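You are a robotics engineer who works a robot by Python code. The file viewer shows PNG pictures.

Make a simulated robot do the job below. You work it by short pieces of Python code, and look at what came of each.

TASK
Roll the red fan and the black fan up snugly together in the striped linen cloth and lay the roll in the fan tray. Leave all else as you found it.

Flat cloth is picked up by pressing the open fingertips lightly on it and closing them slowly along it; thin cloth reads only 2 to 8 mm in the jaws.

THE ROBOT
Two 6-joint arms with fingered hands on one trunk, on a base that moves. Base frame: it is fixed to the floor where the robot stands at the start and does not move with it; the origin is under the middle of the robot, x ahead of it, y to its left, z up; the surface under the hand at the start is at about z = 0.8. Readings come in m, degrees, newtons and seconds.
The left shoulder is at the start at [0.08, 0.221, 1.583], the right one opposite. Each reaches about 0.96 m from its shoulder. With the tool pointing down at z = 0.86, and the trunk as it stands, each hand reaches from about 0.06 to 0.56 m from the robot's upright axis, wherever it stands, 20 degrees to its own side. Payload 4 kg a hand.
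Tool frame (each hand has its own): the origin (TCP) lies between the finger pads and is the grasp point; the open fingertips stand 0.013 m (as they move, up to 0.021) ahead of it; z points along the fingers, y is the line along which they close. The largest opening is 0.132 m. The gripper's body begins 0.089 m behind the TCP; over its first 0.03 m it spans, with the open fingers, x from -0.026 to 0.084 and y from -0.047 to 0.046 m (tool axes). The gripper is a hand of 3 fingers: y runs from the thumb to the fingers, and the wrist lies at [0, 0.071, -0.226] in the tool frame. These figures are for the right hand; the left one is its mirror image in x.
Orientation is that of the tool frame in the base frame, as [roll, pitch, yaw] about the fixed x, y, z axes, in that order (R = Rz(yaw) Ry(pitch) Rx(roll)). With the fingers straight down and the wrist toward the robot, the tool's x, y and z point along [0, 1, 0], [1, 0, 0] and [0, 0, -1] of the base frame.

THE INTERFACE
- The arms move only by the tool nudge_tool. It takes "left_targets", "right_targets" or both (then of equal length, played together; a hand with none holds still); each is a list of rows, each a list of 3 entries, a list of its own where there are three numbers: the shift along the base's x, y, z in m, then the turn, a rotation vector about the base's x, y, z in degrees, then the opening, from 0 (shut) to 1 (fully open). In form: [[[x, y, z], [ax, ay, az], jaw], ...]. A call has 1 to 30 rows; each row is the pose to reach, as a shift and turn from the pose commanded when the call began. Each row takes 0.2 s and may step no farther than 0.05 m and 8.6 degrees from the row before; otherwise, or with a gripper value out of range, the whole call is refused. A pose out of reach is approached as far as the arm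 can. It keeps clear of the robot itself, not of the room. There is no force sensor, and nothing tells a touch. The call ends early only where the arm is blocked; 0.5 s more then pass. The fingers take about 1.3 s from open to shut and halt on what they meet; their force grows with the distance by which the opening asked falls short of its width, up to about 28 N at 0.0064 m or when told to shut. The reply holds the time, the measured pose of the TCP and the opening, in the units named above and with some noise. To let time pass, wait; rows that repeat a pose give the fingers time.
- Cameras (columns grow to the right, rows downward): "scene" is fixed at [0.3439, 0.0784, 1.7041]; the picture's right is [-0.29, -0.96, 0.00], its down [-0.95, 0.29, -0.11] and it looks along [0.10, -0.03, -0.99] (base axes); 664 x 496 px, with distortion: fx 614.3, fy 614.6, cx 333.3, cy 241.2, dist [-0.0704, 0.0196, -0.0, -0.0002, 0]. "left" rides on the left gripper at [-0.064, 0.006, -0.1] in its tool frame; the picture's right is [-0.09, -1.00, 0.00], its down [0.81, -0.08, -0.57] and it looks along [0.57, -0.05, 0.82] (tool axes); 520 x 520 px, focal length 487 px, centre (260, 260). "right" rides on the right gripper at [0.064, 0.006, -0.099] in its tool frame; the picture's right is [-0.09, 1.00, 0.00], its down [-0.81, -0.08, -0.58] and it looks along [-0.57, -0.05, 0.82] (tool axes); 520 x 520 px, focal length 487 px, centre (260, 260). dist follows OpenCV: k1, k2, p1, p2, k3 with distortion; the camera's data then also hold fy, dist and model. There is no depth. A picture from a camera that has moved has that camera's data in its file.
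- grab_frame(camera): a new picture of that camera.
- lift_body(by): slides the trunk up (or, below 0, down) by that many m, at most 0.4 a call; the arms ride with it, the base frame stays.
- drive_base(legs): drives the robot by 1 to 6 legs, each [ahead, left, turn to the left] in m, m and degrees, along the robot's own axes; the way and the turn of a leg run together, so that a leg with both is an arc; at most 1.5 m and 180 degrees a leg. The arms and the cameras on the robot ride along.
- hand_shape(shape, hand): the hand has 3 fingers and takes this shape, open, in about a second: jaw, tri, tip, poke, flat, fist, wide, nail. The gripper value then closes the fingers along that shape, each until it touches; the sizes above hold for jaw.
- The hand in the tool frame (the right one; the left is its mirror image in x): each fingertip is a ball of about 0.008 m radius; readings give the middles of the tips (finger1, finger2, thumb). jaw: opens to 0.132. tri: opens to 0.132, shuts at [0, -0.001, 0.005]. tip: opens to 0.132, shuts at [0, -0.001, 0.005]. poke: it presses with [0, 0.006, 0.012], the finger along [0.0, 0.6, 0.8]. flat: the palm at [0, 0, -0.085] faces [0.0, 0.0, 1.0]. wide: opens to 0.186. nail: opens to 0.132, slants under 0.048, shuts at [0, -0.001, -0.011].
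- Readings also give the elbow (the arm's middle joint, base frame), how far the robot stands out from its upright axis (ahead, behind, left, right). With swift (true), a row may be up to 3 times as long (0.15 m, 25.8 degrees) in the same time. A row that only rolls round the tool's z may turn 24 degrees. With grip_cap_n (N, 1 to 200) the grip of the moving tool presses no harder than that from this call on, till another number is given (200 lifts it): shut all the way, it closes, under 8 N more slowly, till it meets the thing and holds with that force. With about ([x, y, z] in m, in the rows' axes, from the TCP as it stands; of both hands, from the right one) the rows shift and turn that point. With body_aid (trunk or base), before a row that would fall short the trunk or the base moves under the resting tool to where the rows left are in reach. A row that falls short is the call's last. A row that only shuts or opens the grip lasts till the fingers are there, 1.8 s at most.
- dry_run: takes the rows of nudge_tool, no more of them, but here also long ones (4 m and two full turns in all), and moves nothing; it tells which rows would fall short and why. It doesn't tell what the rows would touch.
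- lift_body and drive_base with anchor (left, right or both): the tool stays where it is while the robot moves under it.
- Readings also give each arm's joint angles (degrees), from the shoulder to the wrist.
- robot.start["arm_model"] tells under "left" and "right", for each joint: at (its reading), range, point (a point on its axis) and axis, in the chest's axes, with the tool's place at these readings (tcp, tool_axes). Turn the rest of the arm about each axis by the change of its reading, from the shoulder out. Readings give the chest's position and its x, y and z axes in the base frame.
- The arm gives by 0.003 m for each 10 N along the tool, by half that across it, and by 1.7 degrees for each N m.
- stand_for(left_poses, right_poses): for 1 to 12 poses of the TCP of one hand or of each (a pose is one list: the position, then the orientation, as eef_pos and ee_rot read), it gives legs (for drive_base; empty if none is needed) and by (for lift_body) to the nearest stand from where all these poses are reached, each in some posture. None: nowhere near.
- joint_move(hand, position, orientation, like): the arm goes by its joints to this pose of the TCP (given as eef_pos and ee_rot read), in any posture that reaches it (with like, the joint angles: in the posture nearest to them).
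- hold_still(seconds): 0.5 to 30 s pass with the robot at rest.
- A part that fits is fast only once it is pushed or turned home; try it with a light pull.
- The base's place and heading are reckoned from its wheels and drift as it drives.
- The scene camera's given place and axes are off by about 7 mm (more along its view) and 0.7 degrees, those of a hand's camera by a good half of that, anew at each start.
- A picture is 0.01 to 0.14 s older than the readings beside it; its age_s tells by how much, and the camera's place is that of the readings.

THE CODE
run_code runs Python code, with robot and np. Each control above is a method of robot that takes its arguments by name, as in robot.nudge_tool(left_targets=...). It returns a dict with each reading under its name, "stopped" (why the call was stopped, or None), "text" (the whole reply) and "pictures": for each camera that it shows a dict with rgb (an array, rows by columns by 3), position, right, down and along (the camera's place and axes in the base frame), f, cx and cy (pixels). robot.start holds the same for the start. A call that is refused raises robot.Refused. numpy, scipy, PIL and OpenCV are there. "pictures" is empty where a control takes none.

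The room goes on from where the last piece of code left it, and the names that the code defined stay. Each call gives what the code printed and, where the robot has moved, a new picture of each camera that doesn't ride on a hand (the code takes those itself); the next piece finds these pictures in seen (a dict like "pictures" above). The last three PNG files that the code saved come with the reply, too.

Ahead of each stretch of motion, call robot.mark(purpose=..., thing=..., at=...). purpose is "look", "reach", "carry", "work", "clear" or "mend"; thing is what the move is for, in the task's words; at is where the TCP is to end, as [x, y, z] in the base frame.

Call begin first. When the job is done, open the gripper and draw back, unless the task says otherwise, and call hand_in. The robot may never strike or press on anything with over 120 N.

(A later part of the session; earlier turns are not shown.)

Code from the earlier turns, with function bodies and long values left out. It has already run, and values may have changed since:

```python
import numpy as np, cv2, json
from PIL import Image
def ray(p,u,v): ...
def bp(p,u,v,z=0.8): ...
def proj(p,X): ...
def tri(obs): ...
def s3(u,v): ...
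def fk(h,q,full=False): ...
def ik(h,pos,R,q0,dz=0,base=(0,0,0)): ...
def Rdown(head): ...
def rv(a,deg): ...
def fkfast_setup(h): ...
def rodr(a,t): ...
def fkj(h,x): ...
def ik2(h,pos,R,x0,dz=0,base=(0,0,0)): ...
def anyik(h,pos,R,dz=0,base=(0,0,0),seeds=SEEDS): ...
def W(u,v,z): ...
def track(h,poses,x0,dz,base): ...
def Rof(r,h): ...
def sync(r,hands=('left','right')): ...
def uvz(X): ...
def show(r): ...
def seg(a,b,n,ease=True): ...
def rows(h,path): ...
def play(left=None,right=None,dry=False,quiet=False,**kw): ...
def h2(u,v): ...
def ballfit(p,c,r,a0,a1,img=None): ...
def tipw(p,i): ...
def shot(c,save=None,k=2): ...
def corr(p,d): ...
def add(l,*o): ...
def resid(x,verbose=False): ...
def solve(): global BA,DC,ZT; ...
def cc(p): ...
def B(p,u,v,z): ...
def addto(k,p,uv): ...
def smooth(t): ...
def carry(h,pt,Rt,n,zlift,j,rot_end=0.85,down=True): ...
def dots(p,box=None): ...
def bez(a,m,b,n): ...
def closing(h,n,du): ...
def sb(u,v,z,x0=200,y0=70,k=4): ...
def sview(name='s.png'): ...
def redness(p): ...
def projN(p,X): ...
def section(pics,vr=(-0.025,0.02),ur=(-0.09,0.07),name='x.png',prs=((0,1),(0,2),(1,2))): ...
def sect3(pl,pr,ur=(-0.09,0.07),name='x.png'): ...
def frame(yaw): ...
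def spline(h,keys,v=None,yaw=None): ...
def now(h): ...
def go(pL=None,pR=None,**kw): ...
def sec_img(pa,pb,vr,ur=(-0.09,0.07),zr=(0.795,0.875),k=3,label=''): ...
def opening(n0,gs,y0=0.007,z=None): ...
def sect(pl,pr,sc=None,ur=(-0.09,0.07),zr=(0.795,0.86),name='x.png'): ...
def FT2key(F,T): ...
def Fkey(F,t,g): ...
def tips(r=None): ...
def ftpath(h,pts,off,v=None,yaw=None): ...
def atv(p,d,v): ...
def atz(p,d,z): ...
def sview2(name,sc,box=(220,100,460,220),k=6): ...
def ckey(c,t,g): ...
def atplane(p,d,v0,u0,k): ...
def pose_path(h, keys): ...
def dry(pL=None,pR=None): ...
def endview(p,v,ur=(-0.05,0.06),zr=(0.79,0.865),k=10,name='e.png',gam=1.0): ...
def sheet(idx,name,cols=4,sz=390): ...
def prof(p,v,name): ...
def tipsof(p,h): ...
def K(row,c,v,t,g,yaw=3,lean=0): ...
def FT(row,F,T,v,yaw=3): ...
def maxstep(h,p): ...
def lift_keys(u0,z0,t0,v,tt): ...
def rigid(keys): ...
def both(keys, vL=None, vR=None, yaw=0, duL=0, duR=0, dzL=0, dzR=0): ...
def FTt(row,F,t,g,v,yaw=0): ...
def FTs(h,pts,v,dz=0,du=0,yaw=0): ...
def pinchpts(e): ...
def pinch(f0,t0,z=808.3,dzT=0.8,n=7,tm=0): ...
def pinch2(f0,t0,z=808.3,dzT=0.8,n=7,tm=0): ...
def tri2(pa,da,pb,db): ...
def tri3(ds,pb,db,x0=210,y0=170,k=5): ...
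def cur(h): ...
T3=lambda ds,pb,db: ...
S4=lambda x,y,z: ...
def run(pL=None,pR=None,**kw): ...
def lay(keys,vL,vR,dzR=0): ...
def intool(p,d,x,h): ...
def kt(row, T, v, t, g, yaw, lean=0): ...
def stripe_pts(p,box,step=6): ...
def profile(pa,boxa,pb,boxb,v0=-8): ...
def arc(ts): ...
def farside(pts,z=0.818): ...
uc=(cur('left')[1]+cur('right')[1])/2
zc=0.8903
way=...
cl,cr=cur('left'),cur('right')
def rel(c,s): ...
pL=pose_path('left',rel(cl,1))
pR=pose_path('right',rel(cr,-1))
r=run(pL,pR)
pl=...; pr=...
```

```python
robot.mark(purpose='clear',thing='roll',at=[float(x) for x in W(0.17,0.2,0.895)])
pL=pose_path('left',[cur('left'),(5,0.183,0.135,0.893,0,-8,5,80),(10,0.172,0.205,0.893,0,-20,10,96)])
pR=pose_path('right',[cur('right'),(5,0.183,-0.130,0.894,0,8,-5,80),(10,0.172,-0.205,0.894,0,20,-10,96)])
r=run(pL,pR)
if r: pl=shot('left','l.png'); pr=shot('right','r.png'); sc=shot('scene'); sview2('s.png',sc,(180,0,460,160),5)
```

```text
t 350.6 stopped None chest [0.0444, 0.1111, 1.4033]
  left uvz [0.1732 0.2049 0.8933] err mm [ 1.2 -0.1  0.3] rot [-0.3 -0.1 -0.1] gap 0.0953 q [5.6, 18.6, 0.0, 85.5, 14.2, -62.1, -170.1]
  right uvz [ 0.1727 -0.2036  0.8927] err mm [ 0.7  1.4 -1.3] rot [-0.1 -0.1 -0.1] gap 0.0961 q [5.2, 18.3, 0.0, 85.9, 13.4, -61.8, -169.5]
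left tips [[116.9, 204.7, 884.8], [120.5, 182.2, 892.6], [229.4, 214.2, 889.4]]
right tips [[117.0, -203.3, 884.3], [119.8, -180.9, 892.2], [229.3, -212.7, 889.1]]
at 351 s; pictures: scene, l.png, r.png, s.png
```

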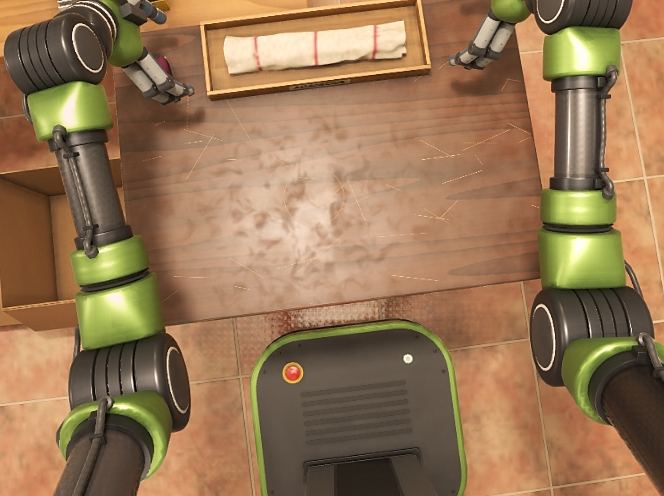

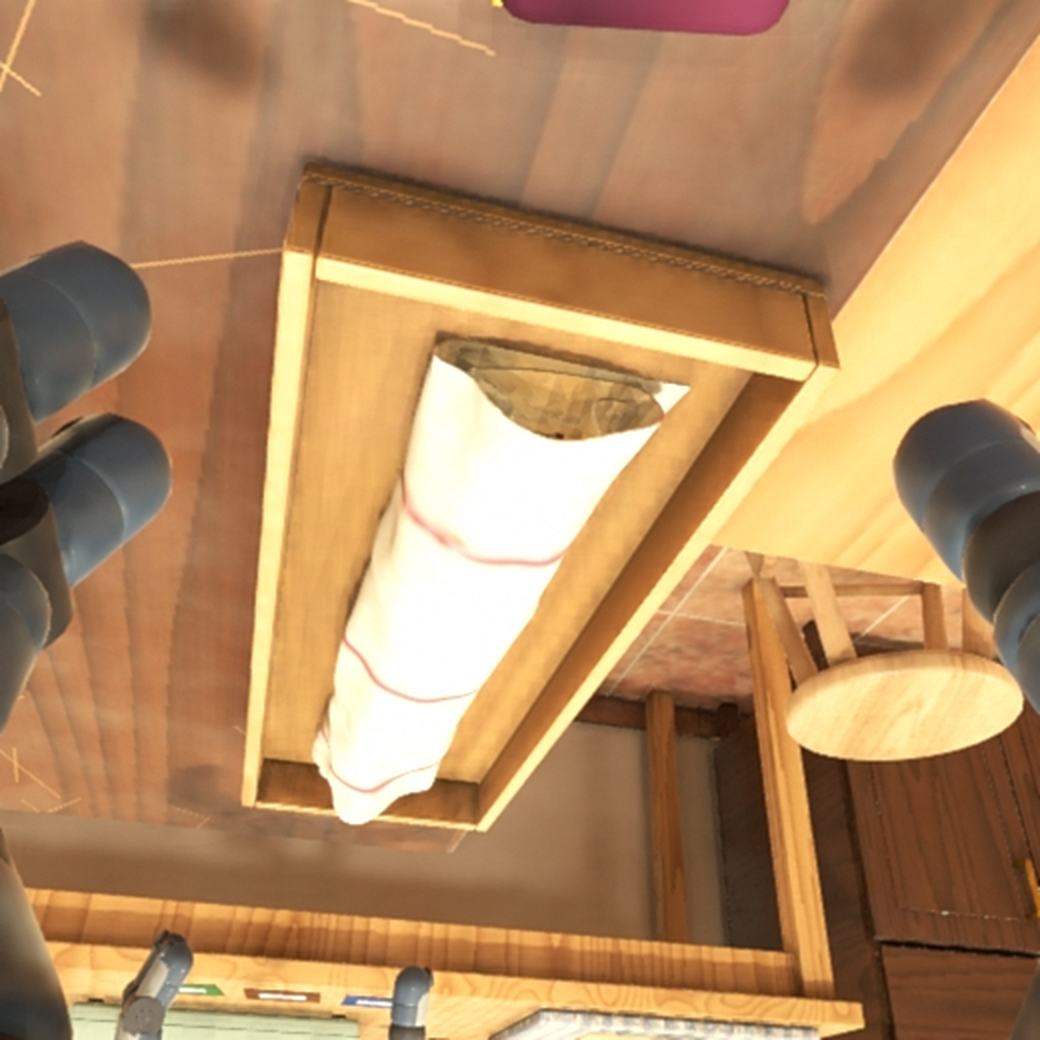

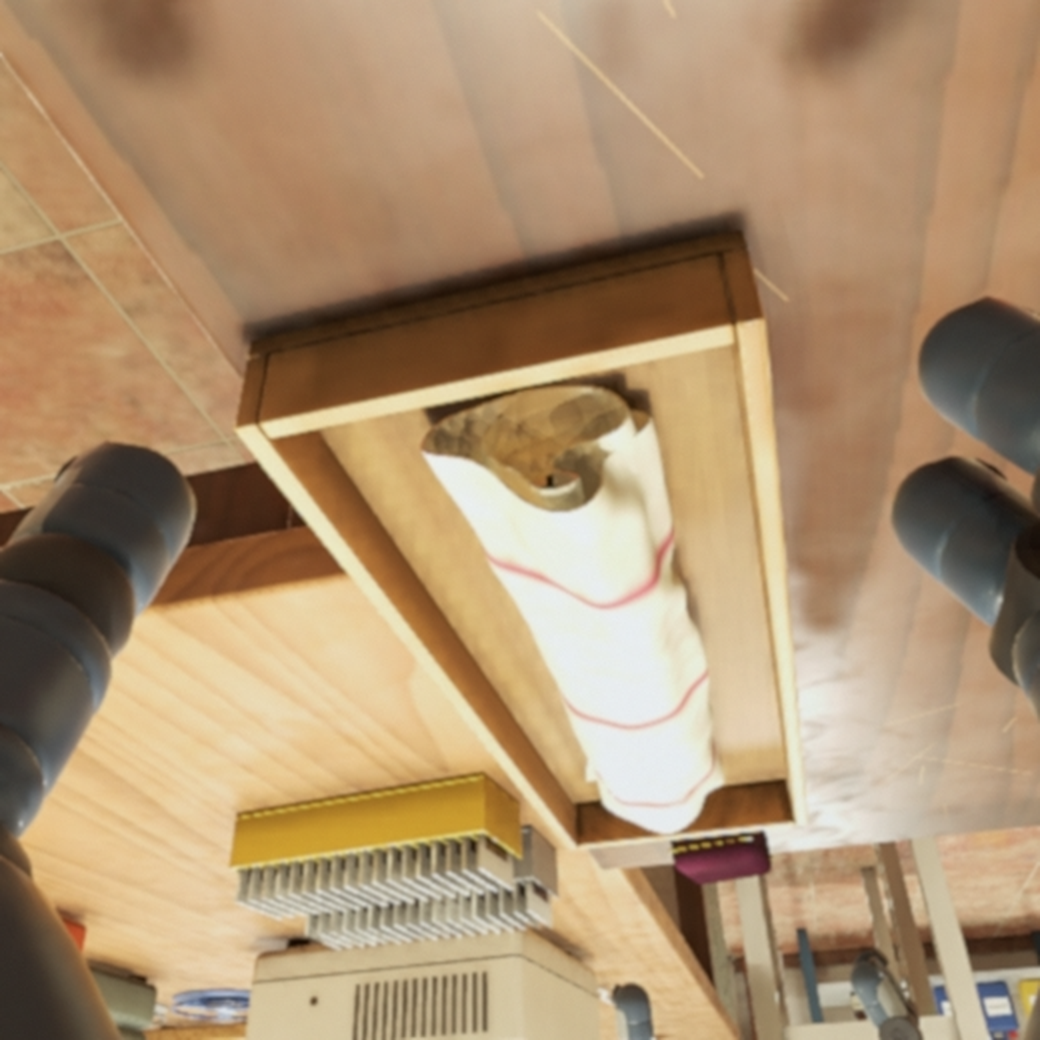

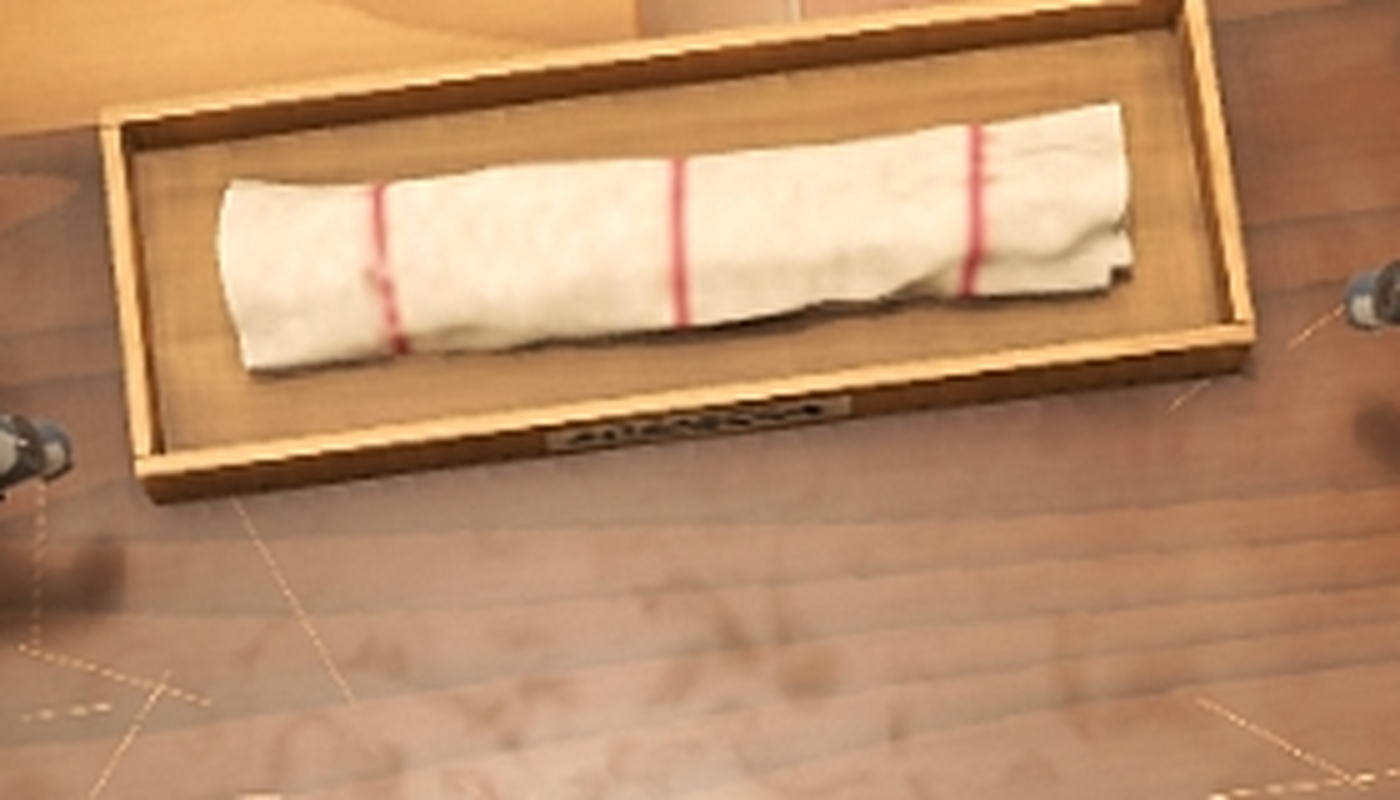

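```python
robot.mark(purpose='clear',thing='roll',at=[float(x) for x in W(-0.02,0.21,0.96)])
pL=pose_path('left',[cur('left'),(4,0.11,0.213,0.93,0,-13,10,115),(10,-0.03,0.205,0.96,0,0,10,132)])
pR=pose_path('right',[cur('right'),(4,0.11,-0.213,0.93,0,13,-10,115),(10,-0.03,-0.205,0.96,0,0,-10,132)])
r=run(pL,pR)
sc=shot('scene')
a=robot.start['pictures']['scene']['rgb']; b=sc['rgb']
Image.fromarray(np.vstack([a[0:200,100:560],b[0:200,100:560]])).resize((1380,1200),Image.LANCZOS).save('cmp.png')
for x,y in [(232,180),(250,372),(678,158),(683,326),(1118,102),(1112,290),(218,240),(1130,185)]: print(np.round(1000*sb(x,y,0.822,180,0,5)))
```

```text
t 353.1 stopped None chest [0.0415, 0.112, 1.4046]
  left uvz [-0.0298  0.2044  0.9586] err mm [ 0.2 -0.6 -1.4] rot [-0.1 -0.1  0.2] gap 0.1317 q [-5.2, -5.2, 0.0, 128.9, -9.8, -84.7, -167.2]
  right uvz [-0.0298 -0.2037  0.9574] err mm [ 0.2  1.3 -2.6] rot [-0.2 -0.3 -0.3] gap 0.1317 q [-5.9, -5.7, 0.0, 129.2, -10.6, -84.4, -166.5]
left tips [[-105.0, 203.0, 953.7], [-99.8, 179.3, 953.1], [43.7, 217.3, 955.2]]
right tips [[-105.2, -202.5, 952.1], [-101.0, -179.1, 952.2], [44.1, -217.1, 954.0]]
[223. 133. 822.]
[163. 133. 822.]
[214.   1. 822.]
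[162.   5. 822.]
[ 216. -131.  822.]
[ 158. -121.  822.]
[205. 139. 822.]
[ 190. -131.  822.]
at 353 s; pictures: scene, cmp.png
```

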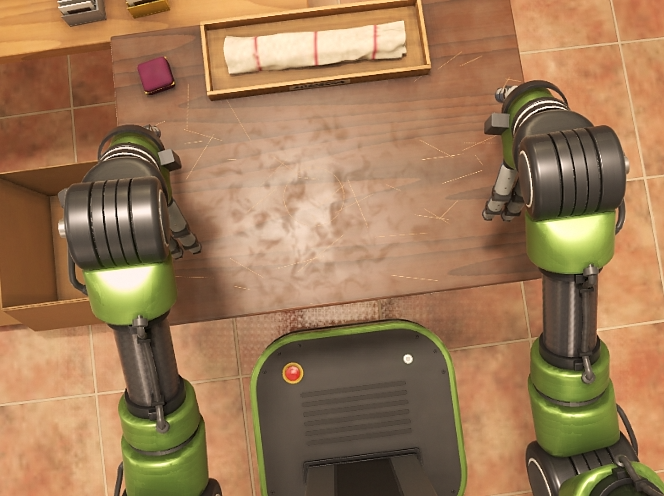

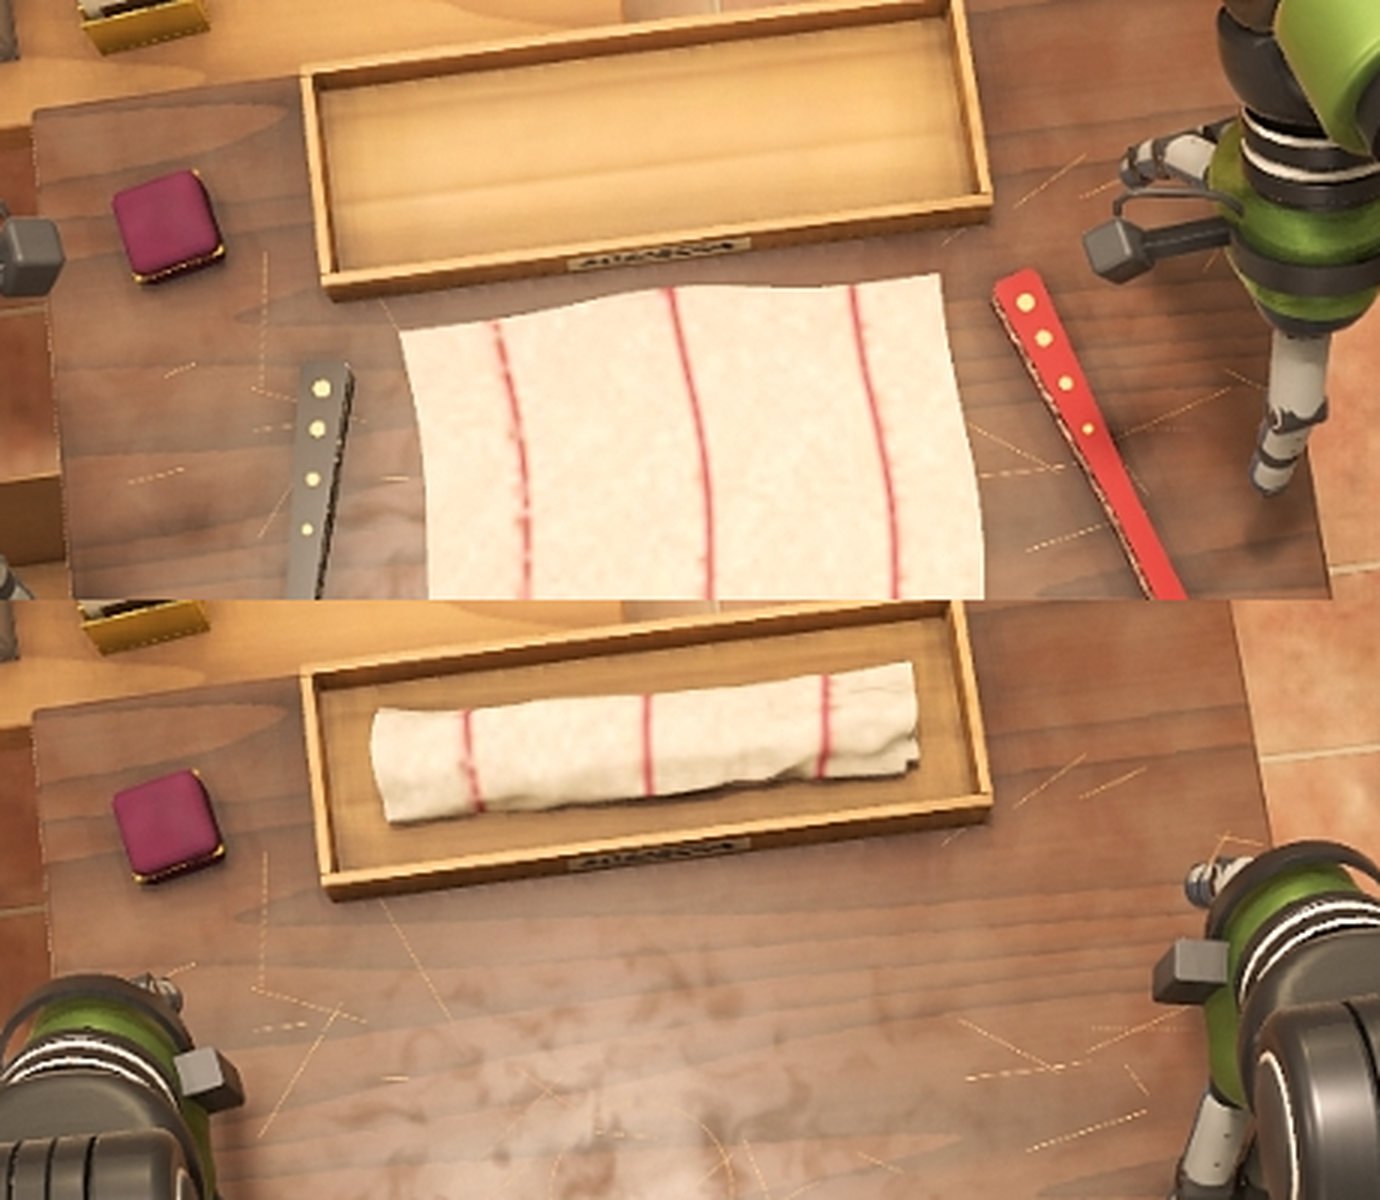

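Request:
hand_in()

```text
Handed in.
```

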